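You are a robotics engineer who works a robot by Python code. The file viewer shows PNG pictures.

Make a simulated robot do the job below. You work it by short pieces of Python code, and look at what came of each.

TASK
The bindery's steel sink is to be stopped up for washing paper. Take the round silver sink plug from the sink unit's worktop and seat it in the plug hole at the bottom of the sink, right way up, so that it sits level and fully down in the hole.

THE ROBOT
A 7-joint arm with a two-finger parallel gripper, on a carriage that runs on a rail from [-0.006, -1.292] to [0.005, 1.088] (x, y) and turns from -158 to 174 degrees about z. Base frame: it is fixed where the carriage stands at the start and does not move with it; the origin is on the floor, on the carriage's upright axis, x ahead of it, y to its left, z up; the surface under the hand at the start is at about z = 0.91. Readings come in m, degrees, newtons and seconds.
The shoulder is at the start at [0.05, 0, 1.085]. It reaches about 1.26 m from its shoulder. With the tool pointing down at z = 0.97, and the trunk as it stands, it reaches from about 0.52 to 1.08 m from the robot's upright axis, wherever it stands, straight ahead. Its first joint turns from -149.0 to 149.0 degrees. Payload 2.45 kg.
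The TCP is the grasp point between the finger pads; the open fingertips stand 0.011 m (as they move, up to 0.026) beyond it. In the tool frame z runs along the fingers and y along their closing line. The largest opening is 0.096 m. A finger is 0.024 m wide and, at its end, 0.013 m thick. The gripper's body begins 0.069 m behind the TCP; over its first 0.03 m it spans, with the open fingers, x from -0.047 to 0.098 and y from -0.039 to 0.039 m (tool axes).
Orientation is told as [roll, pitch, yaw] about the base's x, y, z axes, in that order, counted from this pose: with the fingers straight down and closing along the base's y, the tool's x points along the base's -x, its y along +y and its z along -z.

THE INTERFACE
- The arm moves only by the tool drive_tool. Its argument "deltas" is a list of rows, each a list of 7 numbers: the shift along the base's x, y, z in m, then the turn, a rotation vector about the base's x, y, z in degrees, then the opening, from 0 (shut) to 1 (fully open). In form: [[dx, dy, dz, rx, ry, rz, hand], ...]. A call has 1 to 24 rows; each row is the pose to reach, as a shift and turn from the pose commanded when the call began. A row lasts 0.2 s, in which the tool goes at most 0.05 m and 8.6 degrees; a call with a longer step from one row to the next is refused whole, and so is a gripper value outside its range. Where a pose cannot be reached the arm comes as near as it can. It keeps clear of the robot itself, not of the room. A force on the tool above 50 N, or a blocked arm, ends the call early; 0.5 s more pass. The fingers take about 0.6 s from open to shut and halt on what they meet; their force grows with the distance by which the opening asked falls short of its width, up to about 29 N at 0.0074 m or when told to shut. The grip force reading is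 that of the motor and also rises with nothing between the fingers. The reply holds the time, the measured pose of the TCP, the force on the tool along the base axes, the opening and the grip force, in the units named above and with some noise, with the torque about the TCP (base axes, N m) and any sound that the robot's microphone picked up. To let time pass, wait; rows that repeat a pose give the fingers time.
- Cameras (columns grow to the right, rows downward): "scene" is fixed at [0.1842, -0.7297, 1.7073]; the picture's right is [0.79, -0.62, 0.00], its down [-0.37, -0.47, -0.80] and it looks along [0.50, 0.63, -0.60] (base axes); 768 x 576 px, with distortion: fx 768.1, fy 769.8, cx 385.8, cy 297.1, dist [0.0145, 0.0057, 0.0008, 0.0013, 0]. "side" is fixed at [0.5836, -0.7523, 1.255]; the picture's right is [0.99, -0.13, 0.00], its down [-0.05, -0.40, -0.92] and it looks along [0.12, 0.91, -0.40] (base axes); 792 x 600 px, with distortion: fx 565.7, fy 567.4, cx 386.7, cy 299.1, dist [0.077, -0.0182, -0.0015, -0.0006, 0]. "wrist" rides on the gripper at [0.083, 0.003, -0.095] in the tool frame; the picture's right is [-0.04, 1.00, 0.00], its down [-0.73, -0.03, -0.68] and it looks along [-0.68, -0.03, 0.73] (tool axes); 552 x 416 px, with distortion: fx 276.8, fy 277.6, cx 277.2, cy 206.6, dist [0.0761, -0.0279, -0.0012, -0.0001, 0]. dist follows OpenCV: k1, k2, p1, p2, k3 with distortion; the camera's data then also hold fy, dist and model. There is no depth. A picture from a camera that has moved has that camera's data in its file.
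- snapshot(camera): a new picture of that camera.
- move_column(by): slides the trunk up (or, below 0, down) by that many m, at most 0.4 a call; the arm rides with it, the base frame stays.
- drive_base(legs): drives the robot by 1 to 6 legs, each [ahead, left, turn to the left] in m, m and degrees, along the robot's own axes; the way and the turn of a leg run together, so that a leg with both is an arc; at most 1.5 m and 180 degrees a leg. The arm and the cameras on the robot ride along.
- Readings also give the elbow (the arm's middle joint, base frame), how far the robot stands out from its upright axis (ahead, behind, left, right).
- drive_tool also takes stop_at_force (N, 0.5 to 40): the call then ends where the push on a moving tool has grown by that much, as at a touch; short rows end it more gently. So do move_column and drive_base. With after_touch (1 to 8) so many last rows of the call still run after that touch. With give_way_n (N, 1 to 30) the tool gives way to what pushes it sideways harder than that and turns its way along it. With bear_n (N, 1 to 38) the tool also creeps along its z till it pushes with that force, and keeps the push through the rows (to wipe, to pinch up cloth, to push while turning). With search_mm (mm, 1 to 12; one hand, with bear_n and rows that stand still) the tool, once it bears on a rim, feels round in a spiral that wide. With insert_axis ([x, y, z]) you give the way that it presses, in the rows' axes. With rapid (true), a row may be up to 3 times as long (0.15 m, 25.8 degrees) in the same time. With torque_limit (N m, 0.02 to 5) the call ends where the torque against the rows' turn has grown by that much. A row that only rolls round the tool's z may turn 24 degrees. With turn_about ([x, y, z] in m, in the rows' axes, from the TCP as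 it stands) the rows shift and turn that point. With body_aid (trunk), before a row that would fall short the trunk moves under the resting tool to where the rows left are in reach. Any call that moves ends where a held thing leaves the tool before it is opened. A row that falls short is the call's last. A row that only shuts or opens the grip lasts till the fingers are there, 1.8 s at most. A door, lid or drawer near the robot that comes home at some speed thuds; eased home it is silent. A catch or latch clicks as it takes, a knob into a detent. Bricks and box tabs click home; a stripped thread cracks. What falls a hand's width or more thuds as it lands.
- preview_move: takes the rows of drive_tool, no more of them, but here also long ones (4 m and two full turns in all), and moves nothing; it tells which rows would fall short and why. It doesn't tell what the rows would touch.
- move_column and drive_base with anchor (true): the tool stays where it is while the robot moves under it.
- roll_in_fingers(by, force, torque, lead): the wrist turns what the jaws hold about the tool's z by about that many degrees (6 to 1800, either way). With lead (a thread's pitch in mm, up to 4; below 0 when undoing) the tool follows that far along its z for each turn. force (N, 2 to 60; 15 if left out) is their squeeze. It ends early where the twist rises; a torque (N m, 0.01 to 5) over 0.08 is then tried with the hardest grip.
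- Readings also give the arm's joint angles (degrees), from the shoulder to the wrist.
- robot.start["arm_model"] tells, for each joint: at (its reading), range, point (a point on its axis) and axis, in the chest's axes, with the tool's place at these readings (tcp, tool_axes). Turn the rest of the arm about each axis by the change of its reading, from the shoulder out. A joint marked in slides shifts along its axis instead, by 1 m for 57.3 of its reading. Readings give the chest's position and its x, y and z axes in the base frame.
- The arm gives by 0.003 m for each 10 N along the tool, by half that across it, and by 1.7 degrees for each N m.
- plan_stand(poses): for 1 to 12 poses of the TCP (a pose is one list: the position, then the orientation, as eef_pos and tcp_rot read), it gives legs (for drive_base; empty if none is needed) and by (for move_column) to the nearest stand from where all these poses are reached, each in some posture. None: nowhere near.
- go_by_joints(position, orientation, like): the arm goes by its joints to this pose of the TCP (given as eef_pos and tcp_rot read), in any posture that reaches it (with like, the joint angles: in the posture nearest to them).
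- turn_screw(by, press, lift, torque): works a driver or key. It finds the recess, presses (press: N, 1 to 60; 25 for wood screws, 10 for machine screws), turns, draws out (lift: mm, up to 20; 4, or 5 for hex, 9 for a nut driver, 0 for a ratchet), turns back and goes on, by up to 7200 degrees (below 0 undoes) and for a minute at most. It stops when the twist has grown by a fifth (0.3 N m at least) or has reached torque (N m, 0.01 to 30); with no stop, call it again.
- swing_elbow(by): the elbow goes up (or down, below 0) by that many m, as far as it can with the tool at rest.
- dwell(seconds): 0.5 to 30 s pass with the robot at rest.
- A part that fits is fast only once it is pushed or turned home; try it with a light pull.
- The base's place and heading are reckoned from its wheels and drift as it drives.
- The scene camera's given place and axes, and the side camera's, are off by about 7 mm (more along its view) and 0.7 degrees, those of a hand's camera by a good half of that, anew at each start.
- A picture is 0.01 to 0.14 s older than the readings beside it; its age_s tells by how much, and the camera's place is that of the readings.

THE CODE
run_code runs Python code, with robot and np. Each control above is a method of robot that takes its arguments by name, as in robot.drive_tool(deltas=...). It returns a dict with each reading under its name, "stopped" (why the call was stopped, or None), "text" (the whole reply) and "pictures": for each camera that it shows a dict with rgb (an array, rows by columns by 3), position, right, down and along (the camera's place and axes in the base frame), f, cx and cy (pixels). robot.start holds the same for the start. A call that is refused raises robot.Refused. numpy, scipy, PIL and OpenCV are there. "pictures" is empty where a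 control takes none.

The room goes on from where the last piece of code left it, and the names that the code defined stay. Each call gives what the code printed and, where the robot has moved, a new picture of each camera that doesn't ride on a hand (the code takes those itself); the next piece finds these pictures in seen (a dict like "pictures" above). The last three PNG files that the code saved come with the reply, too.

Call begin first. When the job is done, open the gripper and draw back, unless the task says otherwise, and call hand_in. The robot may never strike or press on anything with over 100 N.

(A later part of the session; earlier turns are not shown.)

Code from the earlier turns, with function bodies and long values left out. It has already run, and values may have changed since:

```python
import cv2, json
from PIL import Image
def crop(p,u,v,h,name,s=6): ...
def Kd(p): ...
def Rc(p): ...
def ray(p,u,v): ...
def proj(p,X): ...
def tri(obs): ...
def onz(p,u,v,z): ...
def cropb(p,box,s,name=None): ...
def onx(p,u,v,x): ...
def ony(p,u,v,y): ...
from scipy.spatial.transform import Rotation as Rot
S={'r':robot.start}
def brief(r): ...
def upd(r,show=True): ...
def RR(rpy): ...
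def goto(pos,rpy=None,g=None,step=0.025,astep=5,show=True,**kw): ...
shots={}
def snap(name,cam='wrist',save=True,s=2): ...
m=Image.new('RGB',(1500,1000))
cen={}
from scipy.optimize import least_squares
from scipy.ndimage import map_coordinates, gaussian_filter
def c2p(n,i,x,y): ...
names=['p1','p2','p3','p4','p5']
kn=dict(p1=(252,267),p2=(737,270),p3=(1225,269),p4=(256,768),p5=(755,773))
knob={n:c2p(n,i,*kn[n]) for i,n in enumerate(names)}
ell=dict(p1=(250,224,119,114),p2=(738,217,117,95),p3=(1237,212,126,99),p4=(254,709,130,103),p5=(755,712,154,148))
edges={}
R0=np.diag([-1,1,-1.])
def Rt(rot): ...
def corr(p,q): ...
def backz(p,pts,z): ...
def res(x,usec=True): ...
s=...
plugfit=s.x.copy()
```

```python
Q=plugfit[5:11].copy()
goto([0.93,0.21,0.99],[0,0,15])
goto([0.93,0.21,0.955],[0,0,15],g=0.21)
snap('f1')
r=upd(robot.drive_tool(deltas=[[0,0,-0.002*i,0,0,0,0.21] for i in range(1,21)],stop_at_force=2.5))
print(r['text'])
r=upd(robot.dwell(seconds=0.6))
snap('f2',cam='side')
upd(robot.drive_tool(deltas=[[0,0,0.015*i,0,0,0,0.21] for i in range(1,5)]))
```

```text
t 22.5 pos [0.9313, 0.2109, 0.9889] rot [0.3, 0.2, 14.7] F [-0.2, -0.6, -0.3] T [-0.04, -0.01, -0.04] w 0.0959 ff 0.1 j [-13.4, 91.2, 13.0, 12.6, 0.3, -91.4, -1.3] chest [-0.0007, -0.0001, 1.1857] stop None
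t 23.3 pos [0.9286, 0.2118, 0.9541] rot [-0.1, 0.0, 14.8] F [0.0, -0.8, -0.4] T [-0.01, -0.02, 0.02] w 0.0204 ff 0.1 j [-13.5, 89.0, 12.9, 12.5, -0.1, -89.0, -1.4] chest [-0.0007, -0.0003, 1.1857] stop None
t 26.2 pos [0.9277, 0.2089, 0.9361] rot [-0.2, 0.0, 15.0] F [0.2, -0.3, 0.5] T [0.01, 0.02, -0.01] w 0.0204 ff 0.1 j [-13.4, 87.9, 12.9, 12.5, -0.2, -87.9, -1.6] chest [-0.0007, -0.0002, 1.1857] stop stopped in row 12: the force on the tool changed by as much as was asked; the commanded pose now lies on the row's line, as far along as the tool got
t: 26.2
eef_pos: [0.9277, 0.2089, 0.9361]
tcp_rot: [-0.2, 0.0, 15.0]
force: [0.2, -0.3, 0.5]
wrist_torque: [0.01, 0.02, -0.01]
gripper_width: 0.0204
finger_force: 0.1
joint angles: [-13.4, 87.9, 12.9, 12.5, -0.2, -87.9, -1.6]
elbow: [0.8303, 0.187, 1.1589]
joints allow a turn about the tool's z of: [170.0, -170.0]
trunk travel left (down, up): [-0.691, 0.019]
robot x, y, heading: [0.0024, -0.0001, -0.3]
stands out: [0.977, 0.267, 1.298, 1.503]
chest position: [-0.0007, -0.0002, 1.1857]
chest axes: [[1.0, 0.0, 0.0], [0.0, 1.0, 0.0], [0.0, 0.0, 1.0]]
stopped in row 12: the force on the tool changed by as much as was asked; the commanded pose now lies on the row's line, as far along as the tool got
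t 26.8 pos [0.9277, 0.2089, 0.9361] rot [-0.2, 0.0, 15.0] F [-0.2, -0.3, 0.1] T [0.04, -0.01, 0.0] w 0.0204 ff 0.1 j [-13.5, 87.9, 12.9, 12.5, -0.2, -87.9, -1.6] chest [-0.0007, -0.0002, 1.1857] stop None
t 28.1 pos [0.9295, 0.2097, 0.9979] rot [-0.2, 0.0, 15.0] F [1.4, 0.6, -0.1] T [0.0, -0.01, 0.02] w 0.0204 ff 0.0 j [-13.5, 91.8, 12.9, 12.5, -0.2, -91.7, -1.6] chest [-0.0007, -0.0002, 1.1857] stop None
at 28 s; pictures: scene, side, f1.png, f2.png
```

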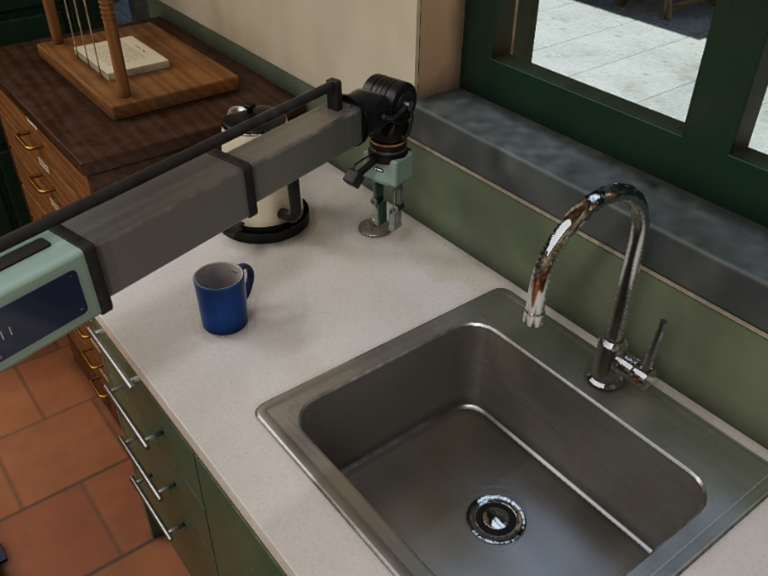

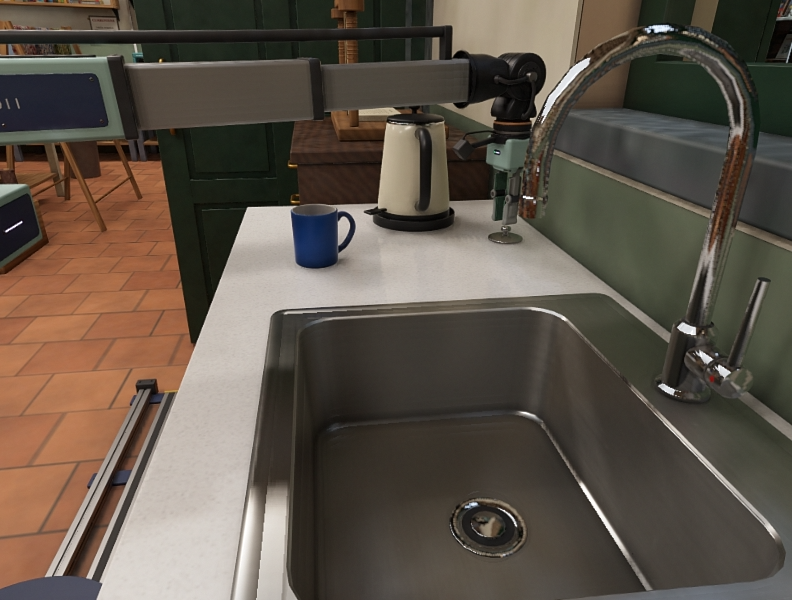

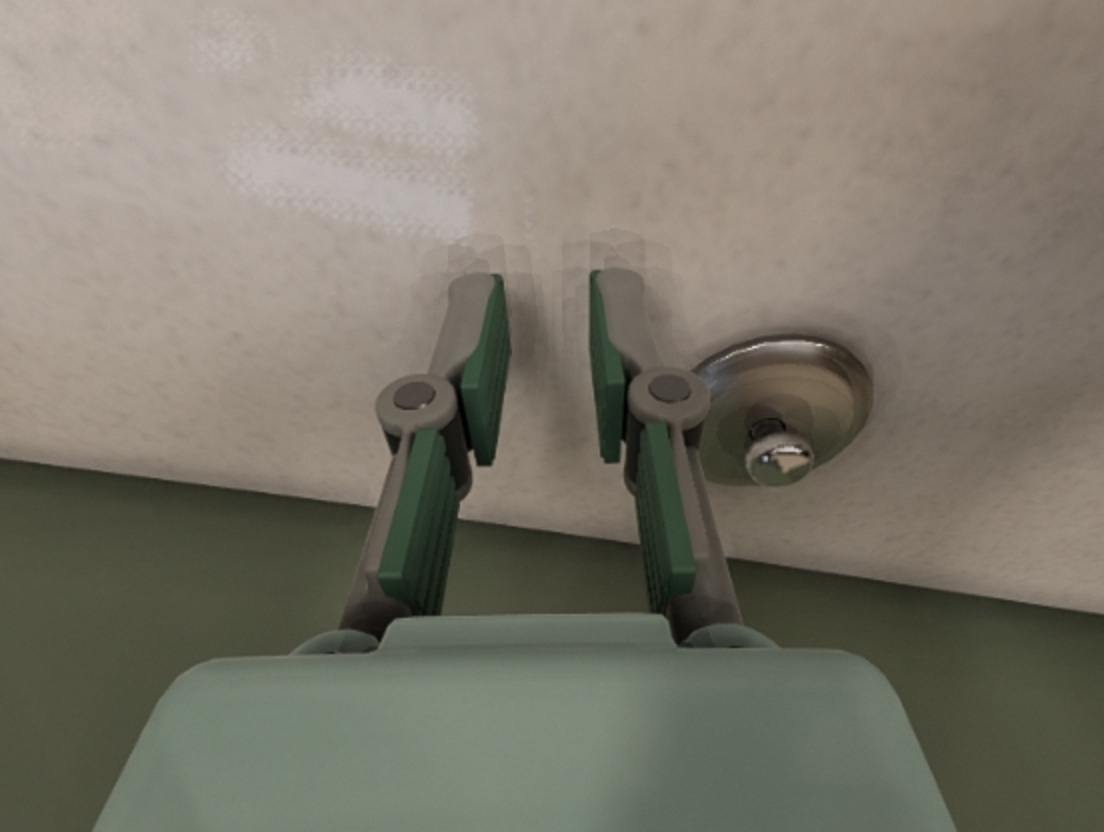

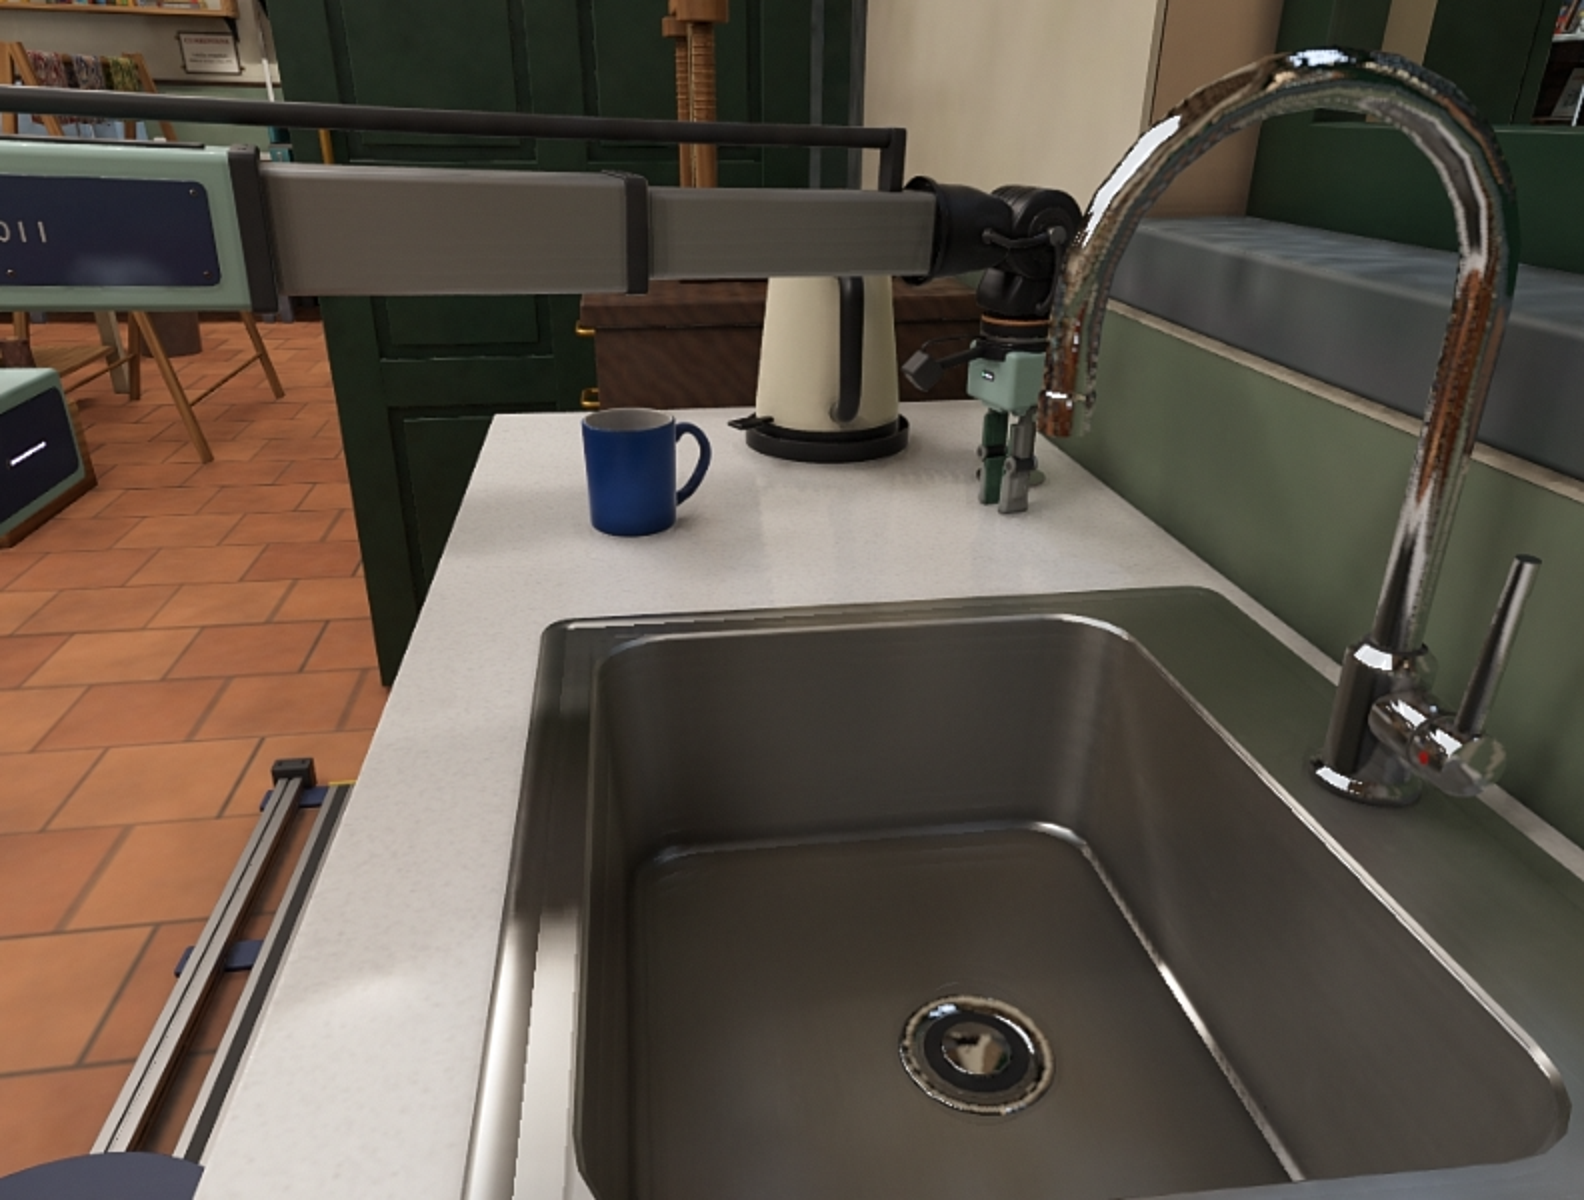

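```python
goto([0.93,0.21,0.943],[0,0,15],g=0.21)
r=upd(robot.drive_tool(deltas=[[0,0,-0.001*i,0,0,0,0.21] for i in range(1,21)],stop_at_force=5))
r=upd(robot.dwell(seconds=0.6))
snap('f3',s=3)
upd(robot.drive_tool(deltas=[[0,0,0.015*i,0,0,0,0.21] for i in range(1,5)]))
cropb(shots['f3'],(170,110,390,310),5,'f3.png')
cropb(shots['p1'],(110,130,440,290),4,'f0.png')
```

```text
t 29.3 pos [0.9278, 0.21, 0.9405] rot [-0.2, 0.0, 15.0] F [-0.2, -0.1, -1.1] T [-0.01, 0.01, 0.0] w 0.0204 ff 0.1 j [-13.5, 88.2, 12.9, 12.5, -0.2, -88.2, -1.6] chest [-0.0007, -0.0002, 1.1857] stop None
t 31.8 pos [0.9283, 0.2106, 0.9352] rot [-0.2, 0.0, 15.0] F [0.6, 0.3, 0.8] T [0.02, -0.02, 0.03] w 0.0204 ff 0.0 j [-13.5, 87.9, 12.9, 12.5, -0.2, -87.9, -1.6] chest [-0.0007, -0.0002, 1.1857] stop stopped in row 10: the force on the tool changed by as much as was asked; the commanded pose now lies on the row's line, as far along as the tool got
t 32.4 pos [0.9283, 0.2106, 0.9352] rot [-0.2, 0.0, 15.0] F [-0.2, -0.4, 0.7] T [0.02, 0.01, -0.01] w 0.0204 ff 0.1 j [-13.5, 87.9, 12.9, 12.5, -0.2, -87.9, -1.6] chest [-0.0007, -0.0002, 1.1857] stop None
t 33.6 pos [0.9281, 0.2097, 0.9956] rot [-0.2, -0.1, 15.0] F [0.1, -0.4, 0.1] T [-0.02, 0.0, -0.01] w 0.0204 ff 0.1 j [-13.5, 91.7, 12.9, 12.5, -0.2, -91.6, -1.6] chest [-0.0008, -0.0002, 1.1857] stop None
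at 34 s; pictures: scene, side, f3.png, f0.png
```

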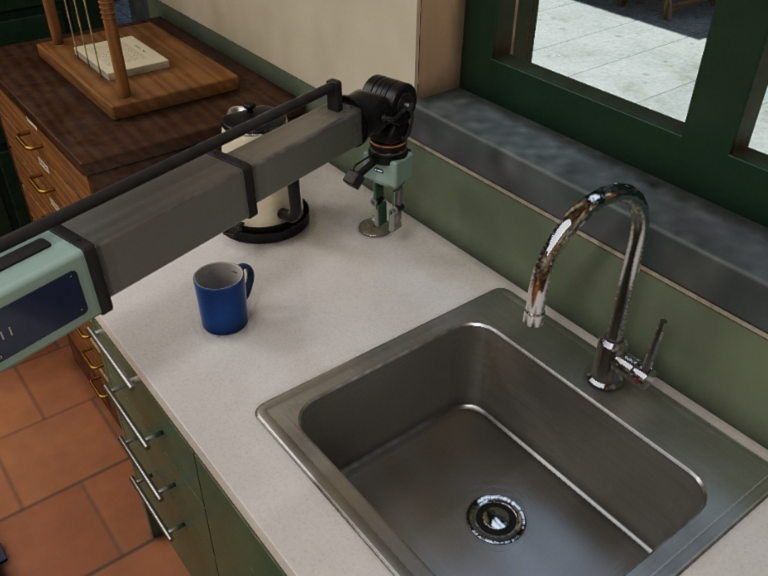

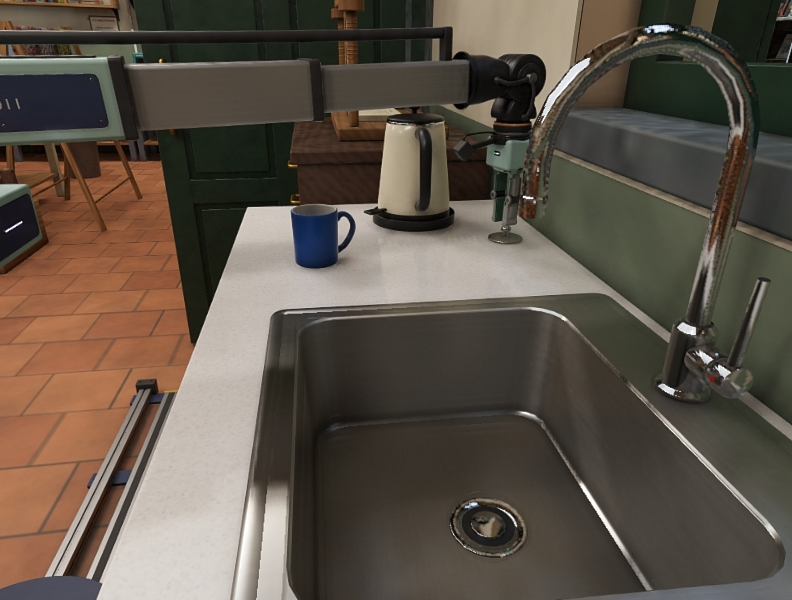

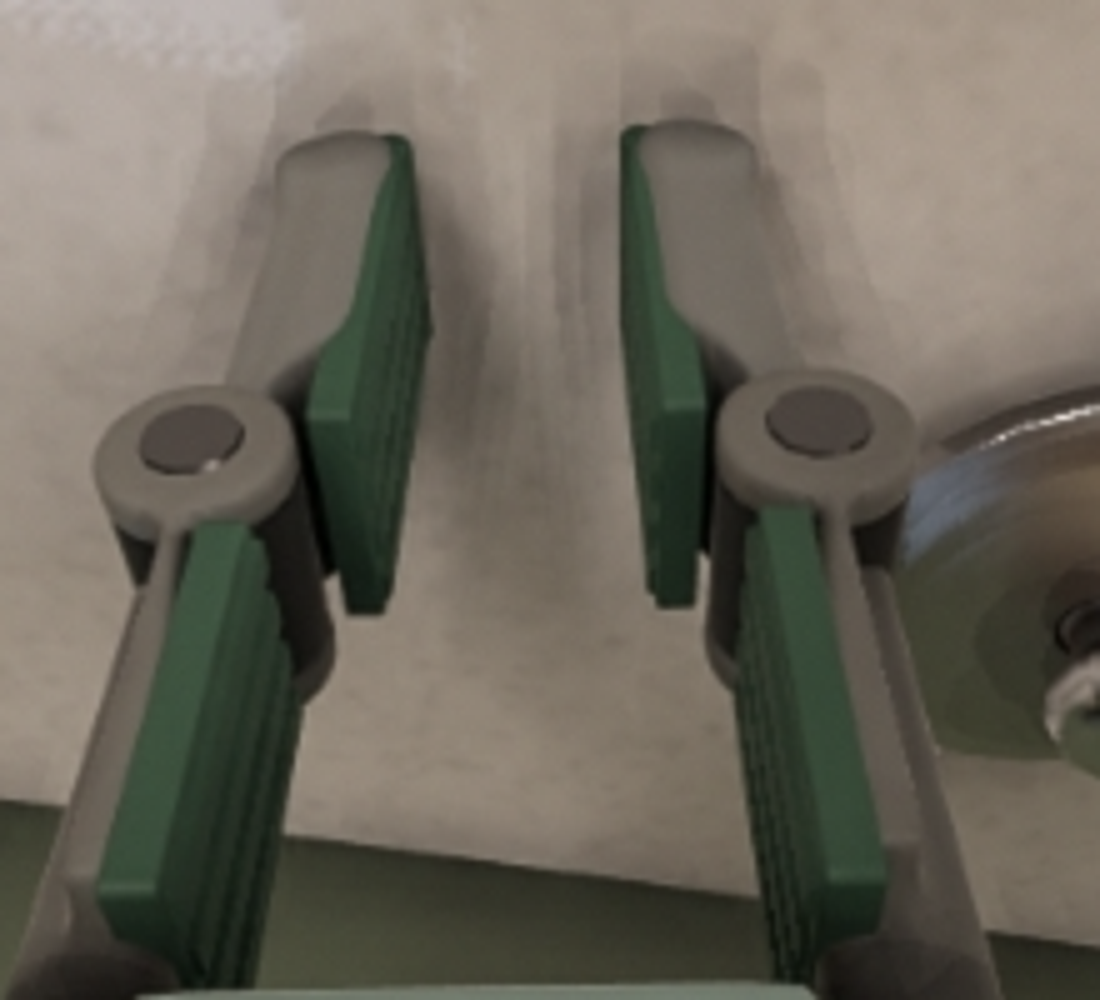

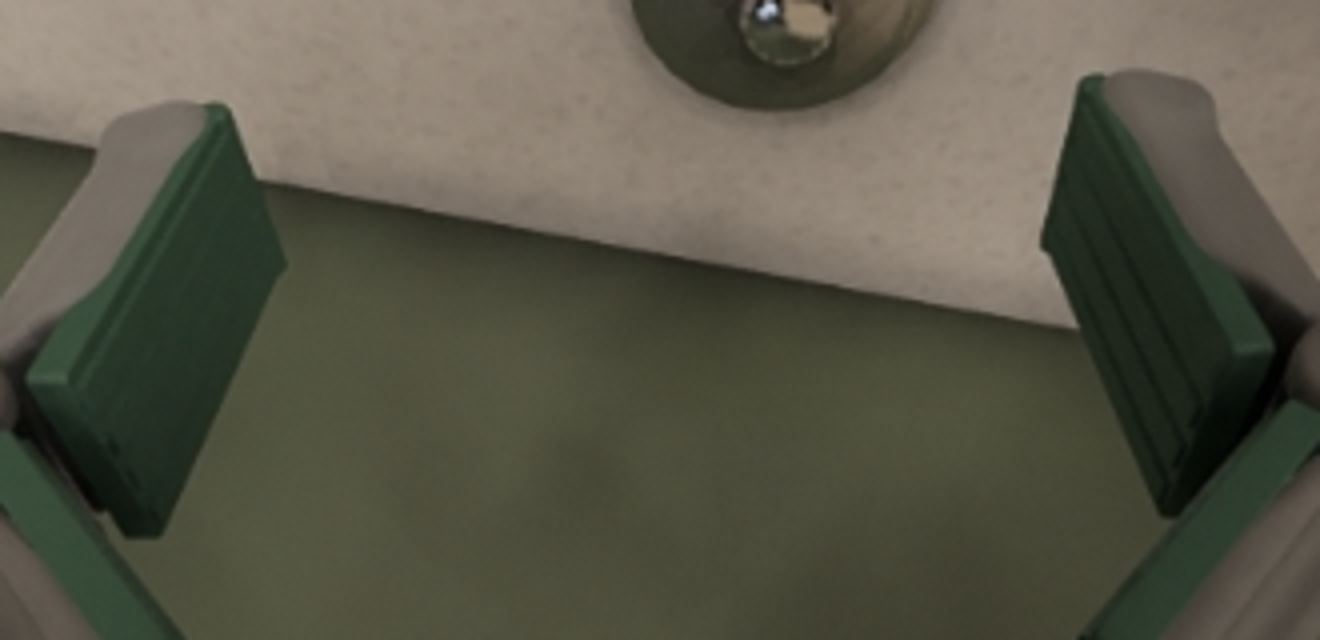

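```python
def up(o,s,x,y): return np.array([o[0]+(x+.5)/s-.5,o[1]+(y+.5)/s-.5])
ft=[('f3',up((170,110),5,412,135),(1,-.0102,.0255)),('f3',up((170,110),5,433,330),(-1,-.0102,.0255)),('f3',up((170,110),5,621,127),(1,.0102,.0255)),('f3',up((170,110),5,620,325),(-1,.0102,.0255)),
('p1',up((110,130),4,228,102),(1,-.048,.011)),('p1',up((110,130),4,288,263),(-1,-.048,.011)),('p1',up((110,130),4,1081,75),(1,.048,.011)),('p1',up((110,130),4,1041,243),(-1,.048,.011))]
def fres(q,hw=0.011):
    out=[]
    for n,uv,X in ft:
        p=corr(shots[n],q); Xw=p['tcp']+Rt(p['rot'])@np.array([X[0]*hw,X[1],X[2]])
        out+=list(proj(p,Xw)[0]-uv)
    return np.array(out)
print(fres(np.zeros(6)).round(1)); print(fres(Q).round(1))
def res2(x): return np.r_[res(x[:11]),fres(x[5:11],x[11])/0.7]
s=least_squares(res2,np.r_[plugfit,0.011],loss='soft_l1'); print(s.x.round(4),s.cost); print(fres(s.x[5:11],s.x[11]).round(1))
for n in names:
        p=corr(shots[n],s.x[5:11]); X=backz(p,edges[n],s.x[2])
        f=least_squares(lambda y:(np.linalg.norm(X[:,:2]-y[:2],axis=1)-y[2])/0.0003,[.96,.29,.033],loss='soft_l1').x
        print(n,f.round(4),backz(p,[knob[n]],s.x[4])[0].round(4))
for n in ['p1','p2','p3','p4','p5','f1','f3']:
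    p=shots[n]; T=Rt(p['rot']); print(n,(T.T@(p['position']-p['tcp'])).round(4),(T.T@p['along']).round(4))
```

```text
[ 4.4 10.1  3.7  6.2  3.4 10.4  3.1  6.1  6.   9.6  4.   5.7  5.8  9.5
  5.5  5.3]
[1.2 6.  1.3 2.8 0.6 5.7 0.9 2.2 1.9 6.4 0.9 3.1 3.7 3.2 4.  0. ]
[ 9.652e-01  2.947e-01  9.076e-01  3.510e-02  9.264e-01 -2.300e-03
  2.200e-03 -3.400e-03 -3.000e-03 -7.000e-04  5.600e-03  1.200e-02] 42.83438080824841
[-0.2  0.8  0.2  0.8 -1.2  0.8 -0.8  0.5  1.3 -0.1  1.2  0.1  0.5 -1.7
  0.3 -1.5]
p1 [0.9651 0.2942 0.0351] [0.9654 0.2938 0.9264]
p2 [0.9649 0.2945 0.0351] [0.9652 0.2946 0.9264]
p3 [0.9649 0.2947 0.0354] [0.9651 0.2953 0.9264]
p4 [0.965  0.2951 0.0352] [0.9645 0.2948 0.9264]
p5 [0.9656 0.2949 0.035 ] [0.9652 0.2946 0.9264]
p1 [ 0.0815  0.0025 -0.0957] [-0.6764 -0.0272  0.736 ]
p2 [ 0.0834  0.0015 -0.0946] [-0.6787 -0.0262  0.7341]
p3 [ 0.0833  0.0034 -0.0958] [-0.6764 -0.0285  0.736 ]
p4 [ 0.0834  0.004  -0.0933] [-0.6792 -0.027   0.7334]
p5 [ 0.0828  0.0035 -0.0946] [-0.6783 -0.0268  0.7344]
f1 [ 0.0826  0.0016 -0.0931] [-0.6785 -0.0258  0.7341]
f3 [ 0.0832  0.0029 -0.0967] [-0.6795 -0.0252  0.7333]
at 34 s; pictures: none, as the robot has not moved
```

```python
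Q=s.x[5:11].copy(); plugfit=s.x.copy()
goto([0.76,0.0,1.0],[0,0,0],g=0.4)
goto([0.735,-0.13,0.98],[0,0,0],step=0.02)
snap('d1')
goto([0.735,-0.135,0.90],[0,0,0],stop_at_force=8)
snap('d2')
```

```text
t 36.3 pos [0.7596, -0.0012, 1.0006] rot [0.3, 0.0, -0.1] F [-0.3, -0.4, 0.5] T [-0.01, 0.0, -0.04] w 0.0384 ff 0.1 j [0.1, 92.5, 7.4, 7.0, 0.3, -92.5, -0.2] chest [-0.0008, -0.0002, 1.1857] stop None
t 38.4 pos [0.7353, -0.1274, 0.9786] rot [0.2, 0.1, -0.1] F [-0.1, 0.0, -0.4] T [0.02, 0.02, -0.03] w 0.0384 ff 0.2 j [10.6, 90.8, 7.0, 6.6, 0.2, -90.9, -10.6] chest [-0.0007, -0.0003, 1.1857] stop None
t 42.1 pos [0.7376, -0.1333, 0.8996] rot [-0.2, 0.5, 0.5] F [-0.4, 0.8, -0.1] T [-0.01, -0.01, -0.03] w 0.0384 ff 0.1 j [10.9, 84.4, 7.2, 6.8, -0.3, -84.7, -11.4] chest [-0.0007, -0.0002, 1.1857] stop None
at 42 s; pictures: scene, side, d1.png, d2.png
```

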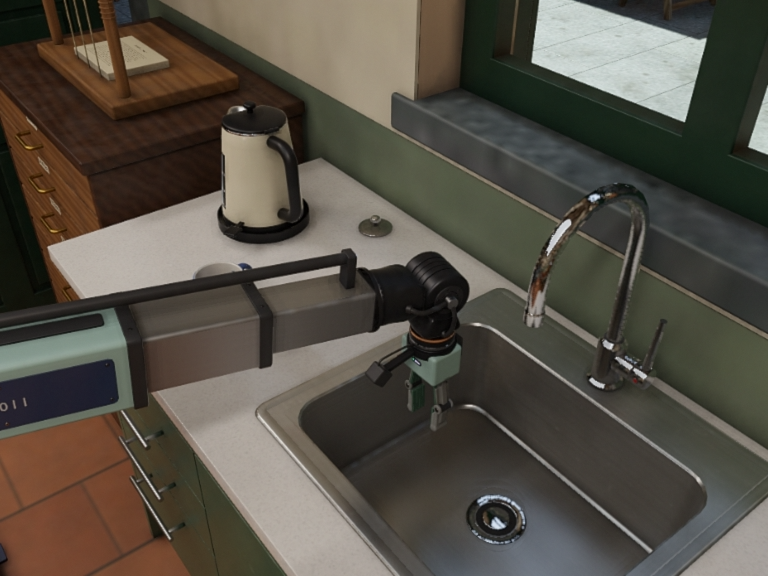

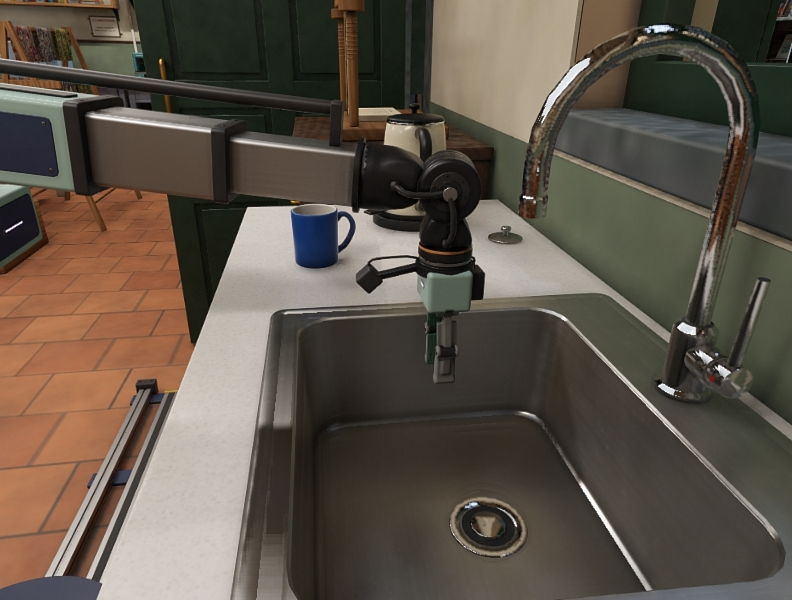

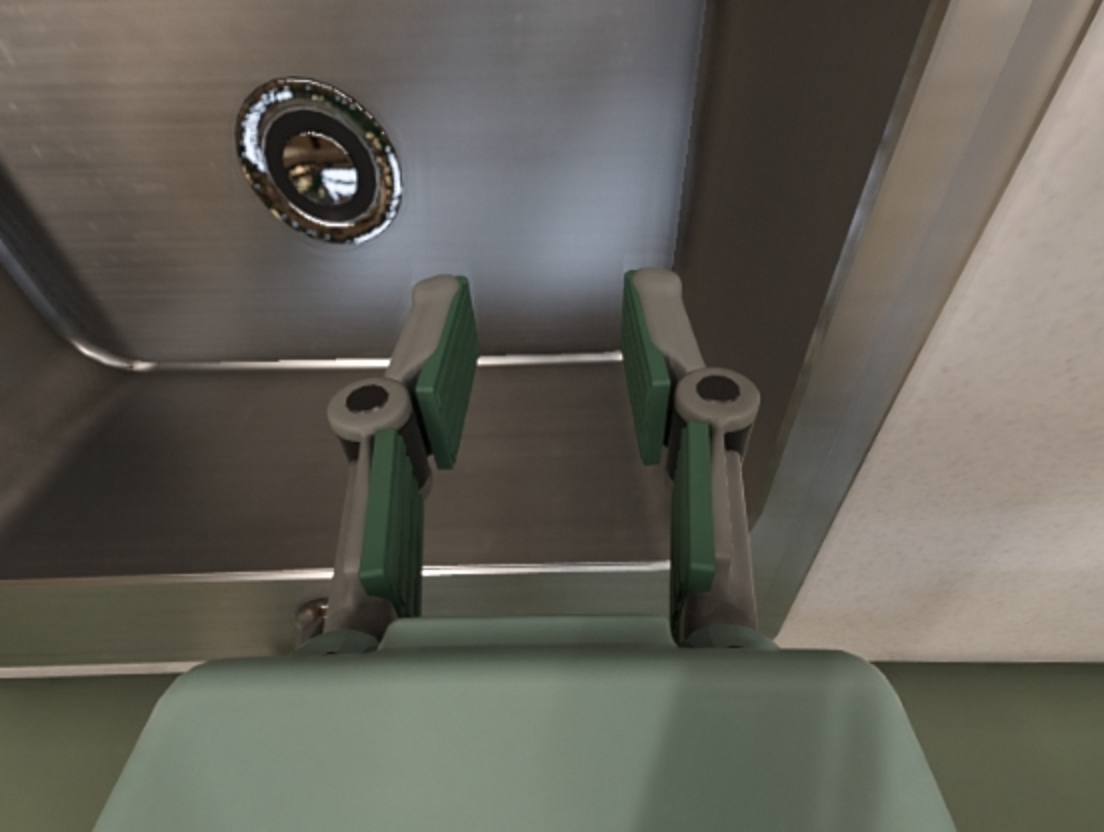

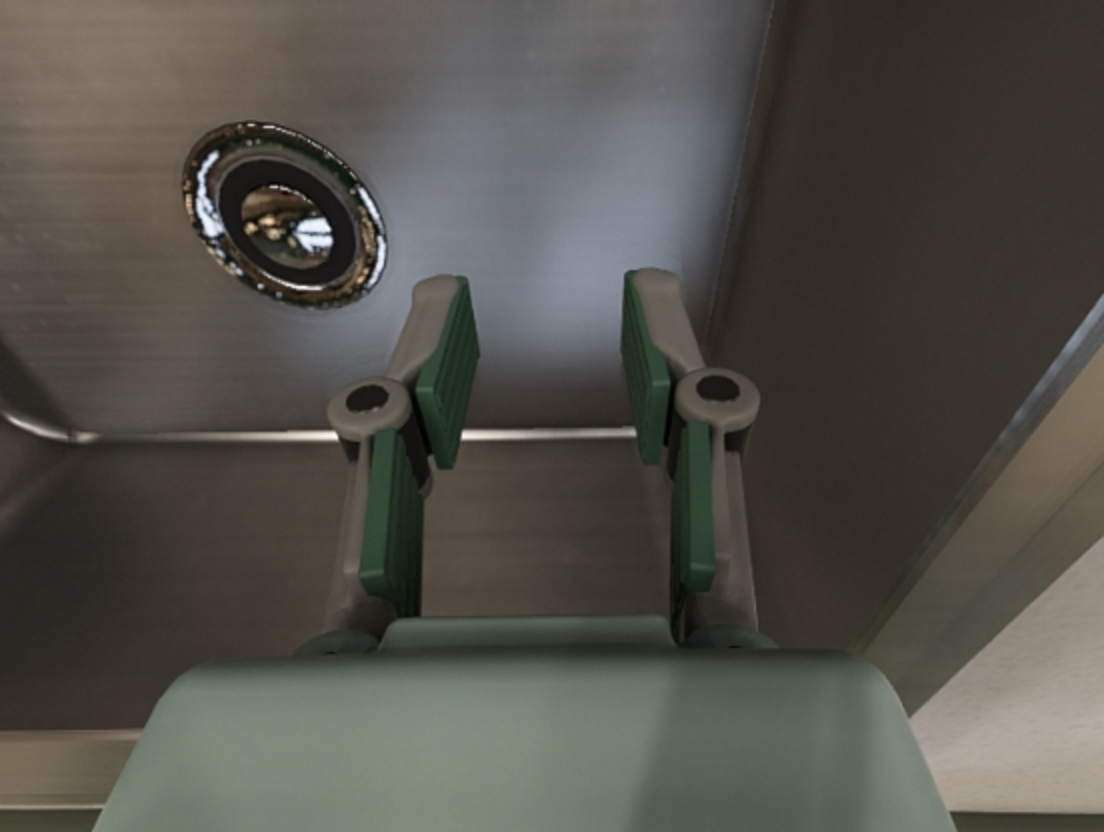

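```python
goto([0.74,-0.14,0.812],[0,0,0],stop_at_force=8)
robot.dwell(seconds=0.5); snap('d3',save=False)
goto([0.74,-0.20,0.81],[0,0,0],g=1,stop_at_force=8)
upd(robot.dwell(seconds=0.5)); snap('d4',save=False)
r=goto([0.765,-0.257,0.81],[0,0,0],stop_at_force=6)
upd(robot.dwell(seconds=0.5)); snap('d5',s=2)
cropb(shots['d5'],(190,40,370,220),6,'d5c.png')
```

```text
t 46.1 pos [0.7381, -0.1421, 0.8126] rot [-0.2, -0.3, 0.0] F [0.3, -0.8, -1.3] T [0.01, 0.0, 0.04] w 0.0384 ff 0.1 j [11.7, 77.4, 7.6, 7.2, -0.1, -77.1, -11.6] chest [-0.0007, -0.0002, 1.1857] stop None
t 49.4 pos [0.7416, -0.1997, 0.8095] rot [-0.2, -0.3, 0.0] F [-0.7, 0.3, -0.1] T [-0.01, -0.04, -0.03] w 0.0962 ff 0.0 j [16.1, 77.5, 8.0, 7.7, 0.0, -77.2, -16.1] chest [-0.0007, -0.0002, 1.1857] stop None
t 49.9 pos [0.7416, -0.1996, 0.8096] rot [-0.2, -0.3, 0.0] F [0.1, -0.2, 0.3] T [0.01, -0.02, -0.01] w 0.0962 ff 0.1 j [16.1, 77.5, 8.0, 7.7, 0.0, -77.2, -16.0] chest [-0.0007, -0.0002, 1.1857] stop None
t 52.8 pos [0.7648, -0.26, 0.8093] rot [0.2, 0.1, 0.0] F [0.2, 0.3, 0.7] T [-0.03, -0.03, 0.01] w 0.0962 ff 0.0 j [20.0, 78.1, 9.3, 8.9, 0.2, -78.3, -20.1] chest [-0.0007, -0.0003, 1.1857] stop None
t 53.3 pos [0.7649, -0.2601, 0.8093] rot [0.2, 0.1, 0.0] F [-0.1, 0.6, -0.5] T [-0.01, 0.01, 0.0] w 0.0962 ff 0.0 j [20.0, 78.1, 9.3, 8.9, 0.1, -78.2, -20.0] chest [-0.0007, -0.0002, 1.1857] stop None
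at 53 s; pictures: scene, side, d5.png, d5c.png
```

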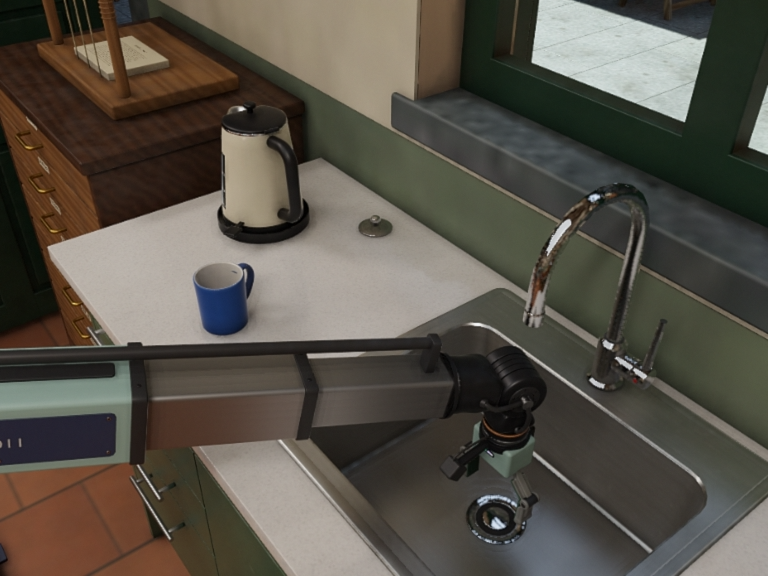

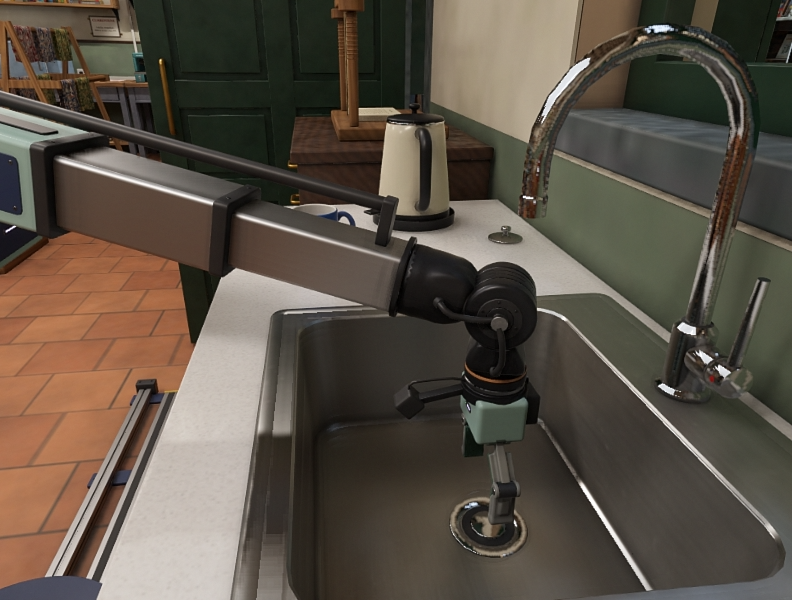

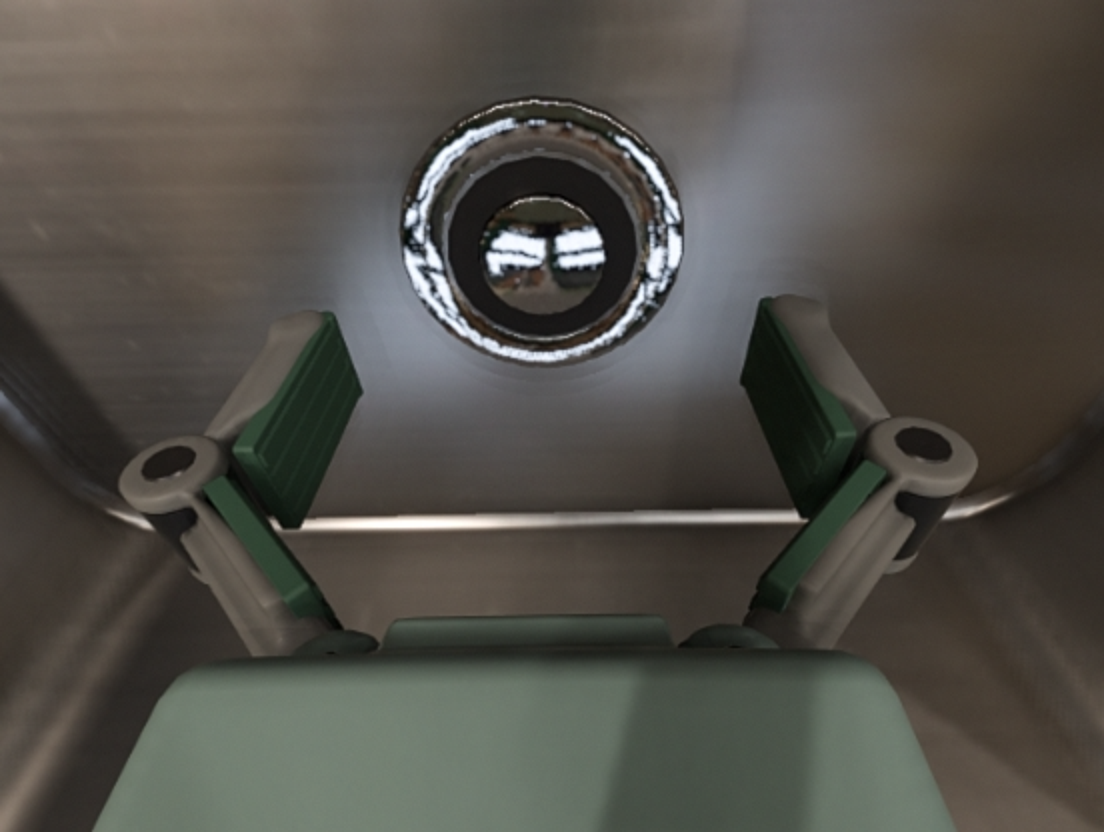

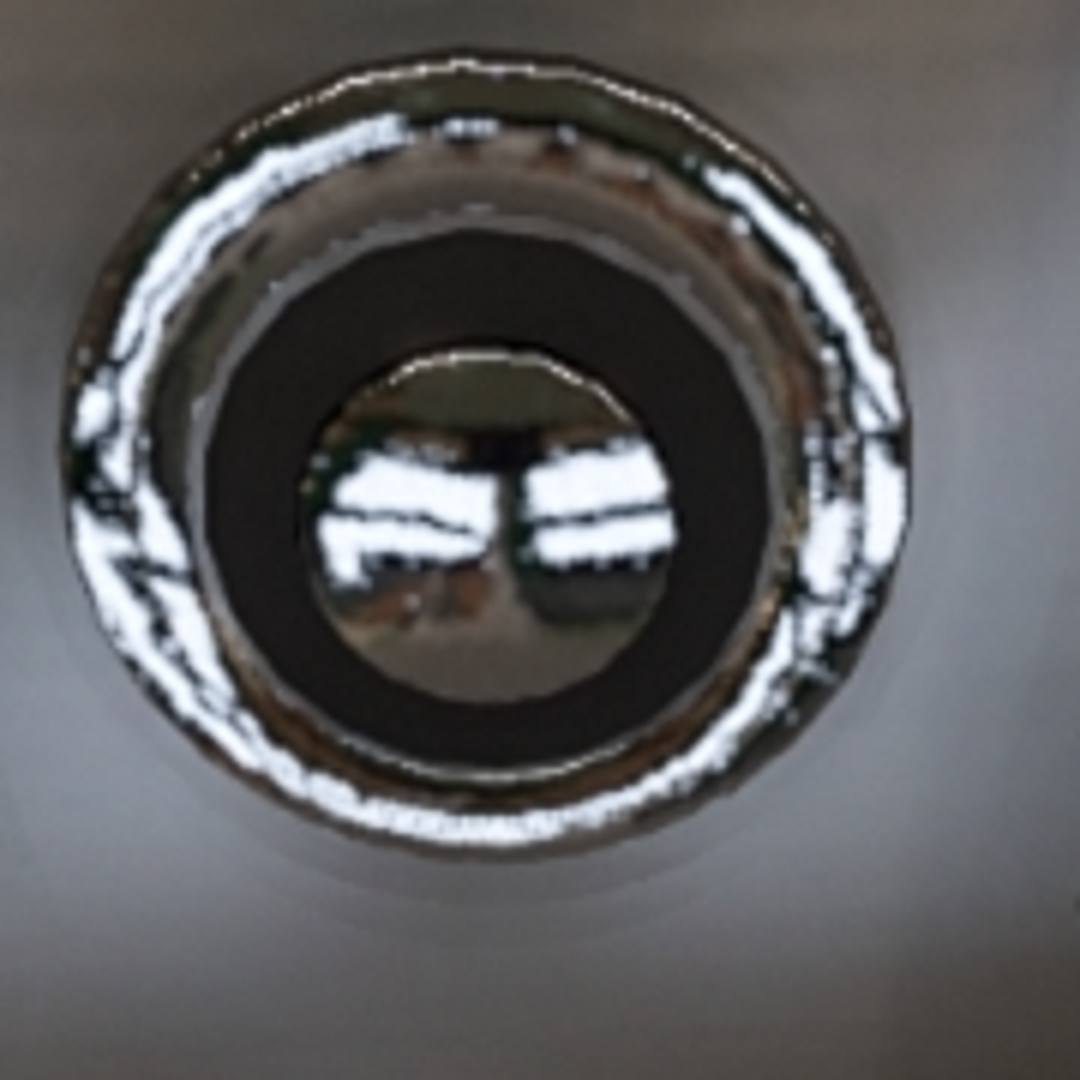

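```python
goto([0.768,-0.257,0.805],[0,0,-75]); upd(robot.dwell(seconds=0.5),False); snap('d6',save=False)
goto([0.768,-0.257,0.805],[0,0,0]); 
goto([0.768,-0.257,0.805],[0,0,60]); upd(robot.dwell(seconds=0.5),False); snap('d7',save=False)
goto([0.735,-0.257,0.785],[0,0,0]); upd(robot.dwell(seconds=0.5),False); snap('d8',save=False)
dn=['d1','d2','d3','d4','d5','d6','d7','d8']
def circ(c,z,r,n=72):
    t=np.linspace(0,2*np.pi,n,endpoint=False); return np.c_[c[0]+r*np.cos(t),c[1]+r*np.sin(t),np.full(n,z)]
def darkedges(n,c,z,r0,r1,sign=1):
    p=corr(shots[n],Q); g=gaussian_filter(np.log(shots[n]['rgb'].astype(float).mean(2)+10),0.6); pts=[]
    for th in np.radians(np.arange(0,360,5)):
        rs=np.linspace(r0,r1,80); uv=proj(p,np.c_[c[0]+rs*np.cos(th),c[1]+rs*np.sin(th),np.full(80,z)])
        v=map_coordinates(g,[uv[:,1],uv[:,0]],order=3); d=sign*np.gradient(v); pts.append(uv[d.argmax()])
    return np.array(pts)
m=Image.new('RGB',(1600,800))
for i,n in enumerate(dn):
    u,v=proj(corr(shots[n],Q),[0.769,-0.258,0.736])[0].round().astype(int); cen[n]=(u-100,v-100); print(n,cen[n])
    m.paste(crop(shots[n],u,v,100,None,2),((i%4)*400,(i//4)*400))
m.save('m2.png')
```

```text
t 56.9 pos [0.7672, -0.2543, 0.8062] rot [0.0, 0.2, -75.1] F [-1.1, 0.1, -0.2] T [0.01, -0.01, -0.01] w 0.0962 ff 0.1 j [19.6, 77.9, 9.3, 9.0, 0.1, -78.0, 55.5] chest [-0.0008, -0.0002, 1.1857] stop None
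t 61.1 pos [0.7667, -0.2563, 0.8055] rot [0.1, 0.1, -0.2] F [-0.3, -0.2, 0.1] T [-0.02, -0.03, -0.01] w 0.0962 ff 0.1 j [19.7, 77.9, 9.3, 9.0, 0.1, -78.0, -19.6] chest [-0.0007, -0.0002, 1.1857] stop None
t 64.1 pos [0.7675, -0.2587, 0.805] rot [-0.1, -0.1, 60.2] F [0.0, 0.2, -1.0] T [-0.02, -0.01, -0.01] w 0.0962 ff 0.1 j [19.8, 77.9, 9.3, 9.0, 0.2, -77.7, -80.0] chest [-0.0008, -0.0002, 1.1857] stop None
t 67.7 pos [0.7355, -0.2552, 0.7857] rot [0.1, -0.2, -0.1] F [0.0, 0.4, -0.1] T [-0.02, 0.0, -0.01] w 0.0962 ff 0.1 j [20.5, 75.9, 8.5, 8.3, 0.2, -75.7, -20.4] chest [-0.0007, -0.0002, 1.1857] stop None
d1 (np.int64(63), np.int64(-18))
d2 (np.int64(46), np.int64(13))
d3 (np.int64(18), np.int64(60))
d4 (np.int64(94), np.int64(58))
d5 (np.int64(177), np.int64(24))
d6 (np.int64(175), np.int64(25))
d7 (np.int64(171), np.int64(21))
d8 (np.int64(173), np.int64(83))
at 68 s; pictures: scene, side, m2.png
```

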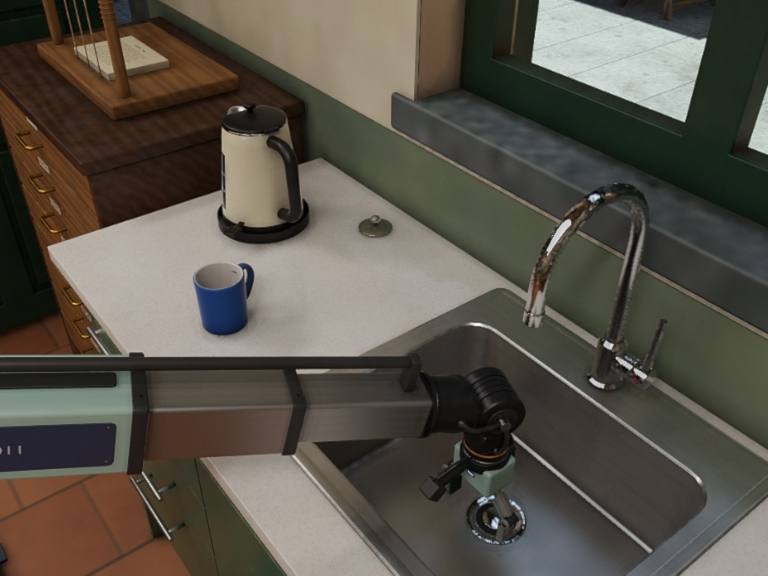

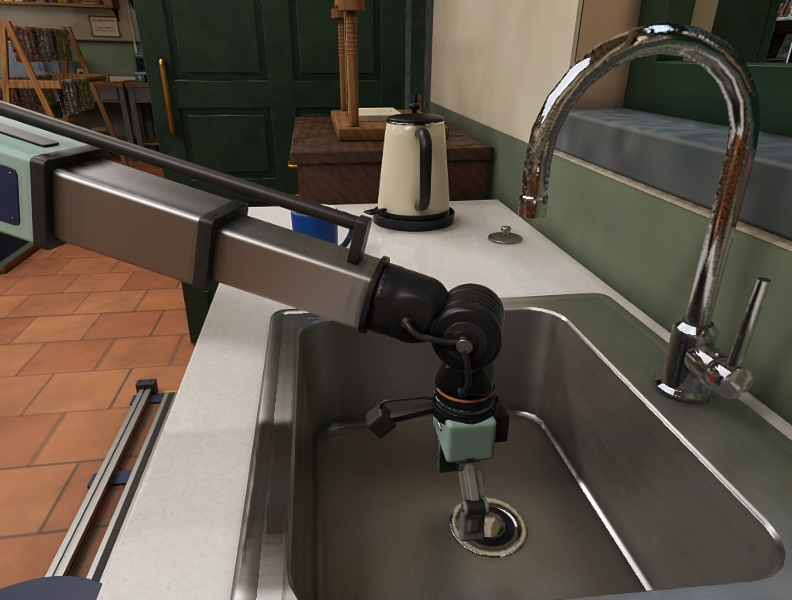

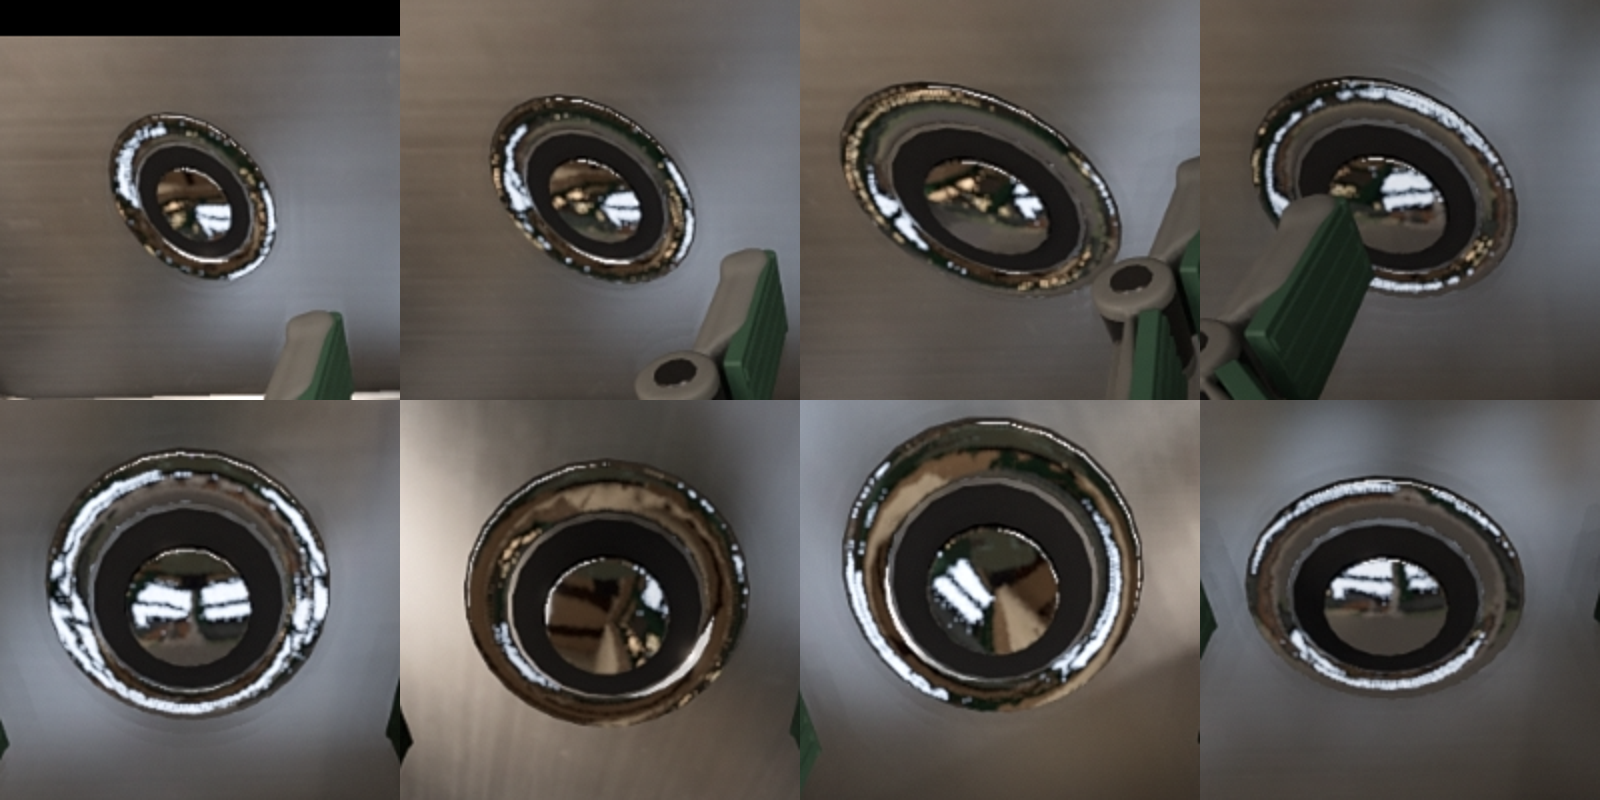

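```python
dn2=['d1','d2','d3','d5','d6','d7','d8']
c=np.array([0.769,-0.261]); z=0.736; rr=0.032
for it in range(3):
    wdt=[0.008,0.004,0.003][it]
    E={n:darkedges(n,c,z,rr-wdt,rr+wdt) for n in dn2}
    def f(x): return np.concatenate([(np.linalg.norm(backz(corr(shots[n],Q),E[n],x[2])[:,:2]-x[:2],axis=1)-x[3])/0.0005 for n in dn2])
    x=least_squares(f,[*c,z,rr],loss='cauchy').x; c=x[:2];z=x[2];rr=x[3]; print(x.round(4))
for n in dn2:
    X=backz(corr(shots[n],Q),E[n],z)
    print(n,least_squares(lambda y:(np.linalg.norm(X[:,:2]-y[:2],axis=1)-y[2])/0.0003,[*c,rr],loss='cauchy').x.round(4))
DC=c.copy(); DZ=z
m=Image.new('RGB',(1600,1600))
for i,n in enumerate(['d3','d5','d6','d7']):
    im=np.array(cropb(shots[n],(cen[n][0],cen[n][1],cen[n][0]+200,cen[n][1]+200),4))
    for r_,z_,col in [(rr,z,(255,0,0)),(0.048,z,(0,255,0)),(0.0351,z,(255,255,0))]:
        for uv in proj(corr(shots[n],Q),circ(c,z_,r_)): cv2.circle(im,tuple(((uv-cen[n]+.5)*4-.5).round().astype(int).tolist()),1,col,-1)
    m.paste(Image.fromarray(im),((i%2)*800,(i//2)*800))
m.save('m2.png')
```

```text
[ 0.7706 -0.2622  0.7373  0.0308]
[ 0.7708 -0.2621  0.7373  0.0307]
[ 0.7709 -0.2622  0.7371  0.0307]
d1 [ 0.7706 -0.2616  0.0304]
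d2 [ 0.7689 -0.2592  0.0304]
d3 [ 0.7711 -0.2621  0.0305]
d5 [ 0.7708 -0.2624  0.031 ]
d6 [ 0.772  -0.2627  0.0307]
d7 [ 0.7697 -0.2614  0.0309]
d8 [ 0.7705 -0.2631  0.0306]
at 68 s; pictures: m2.png
```

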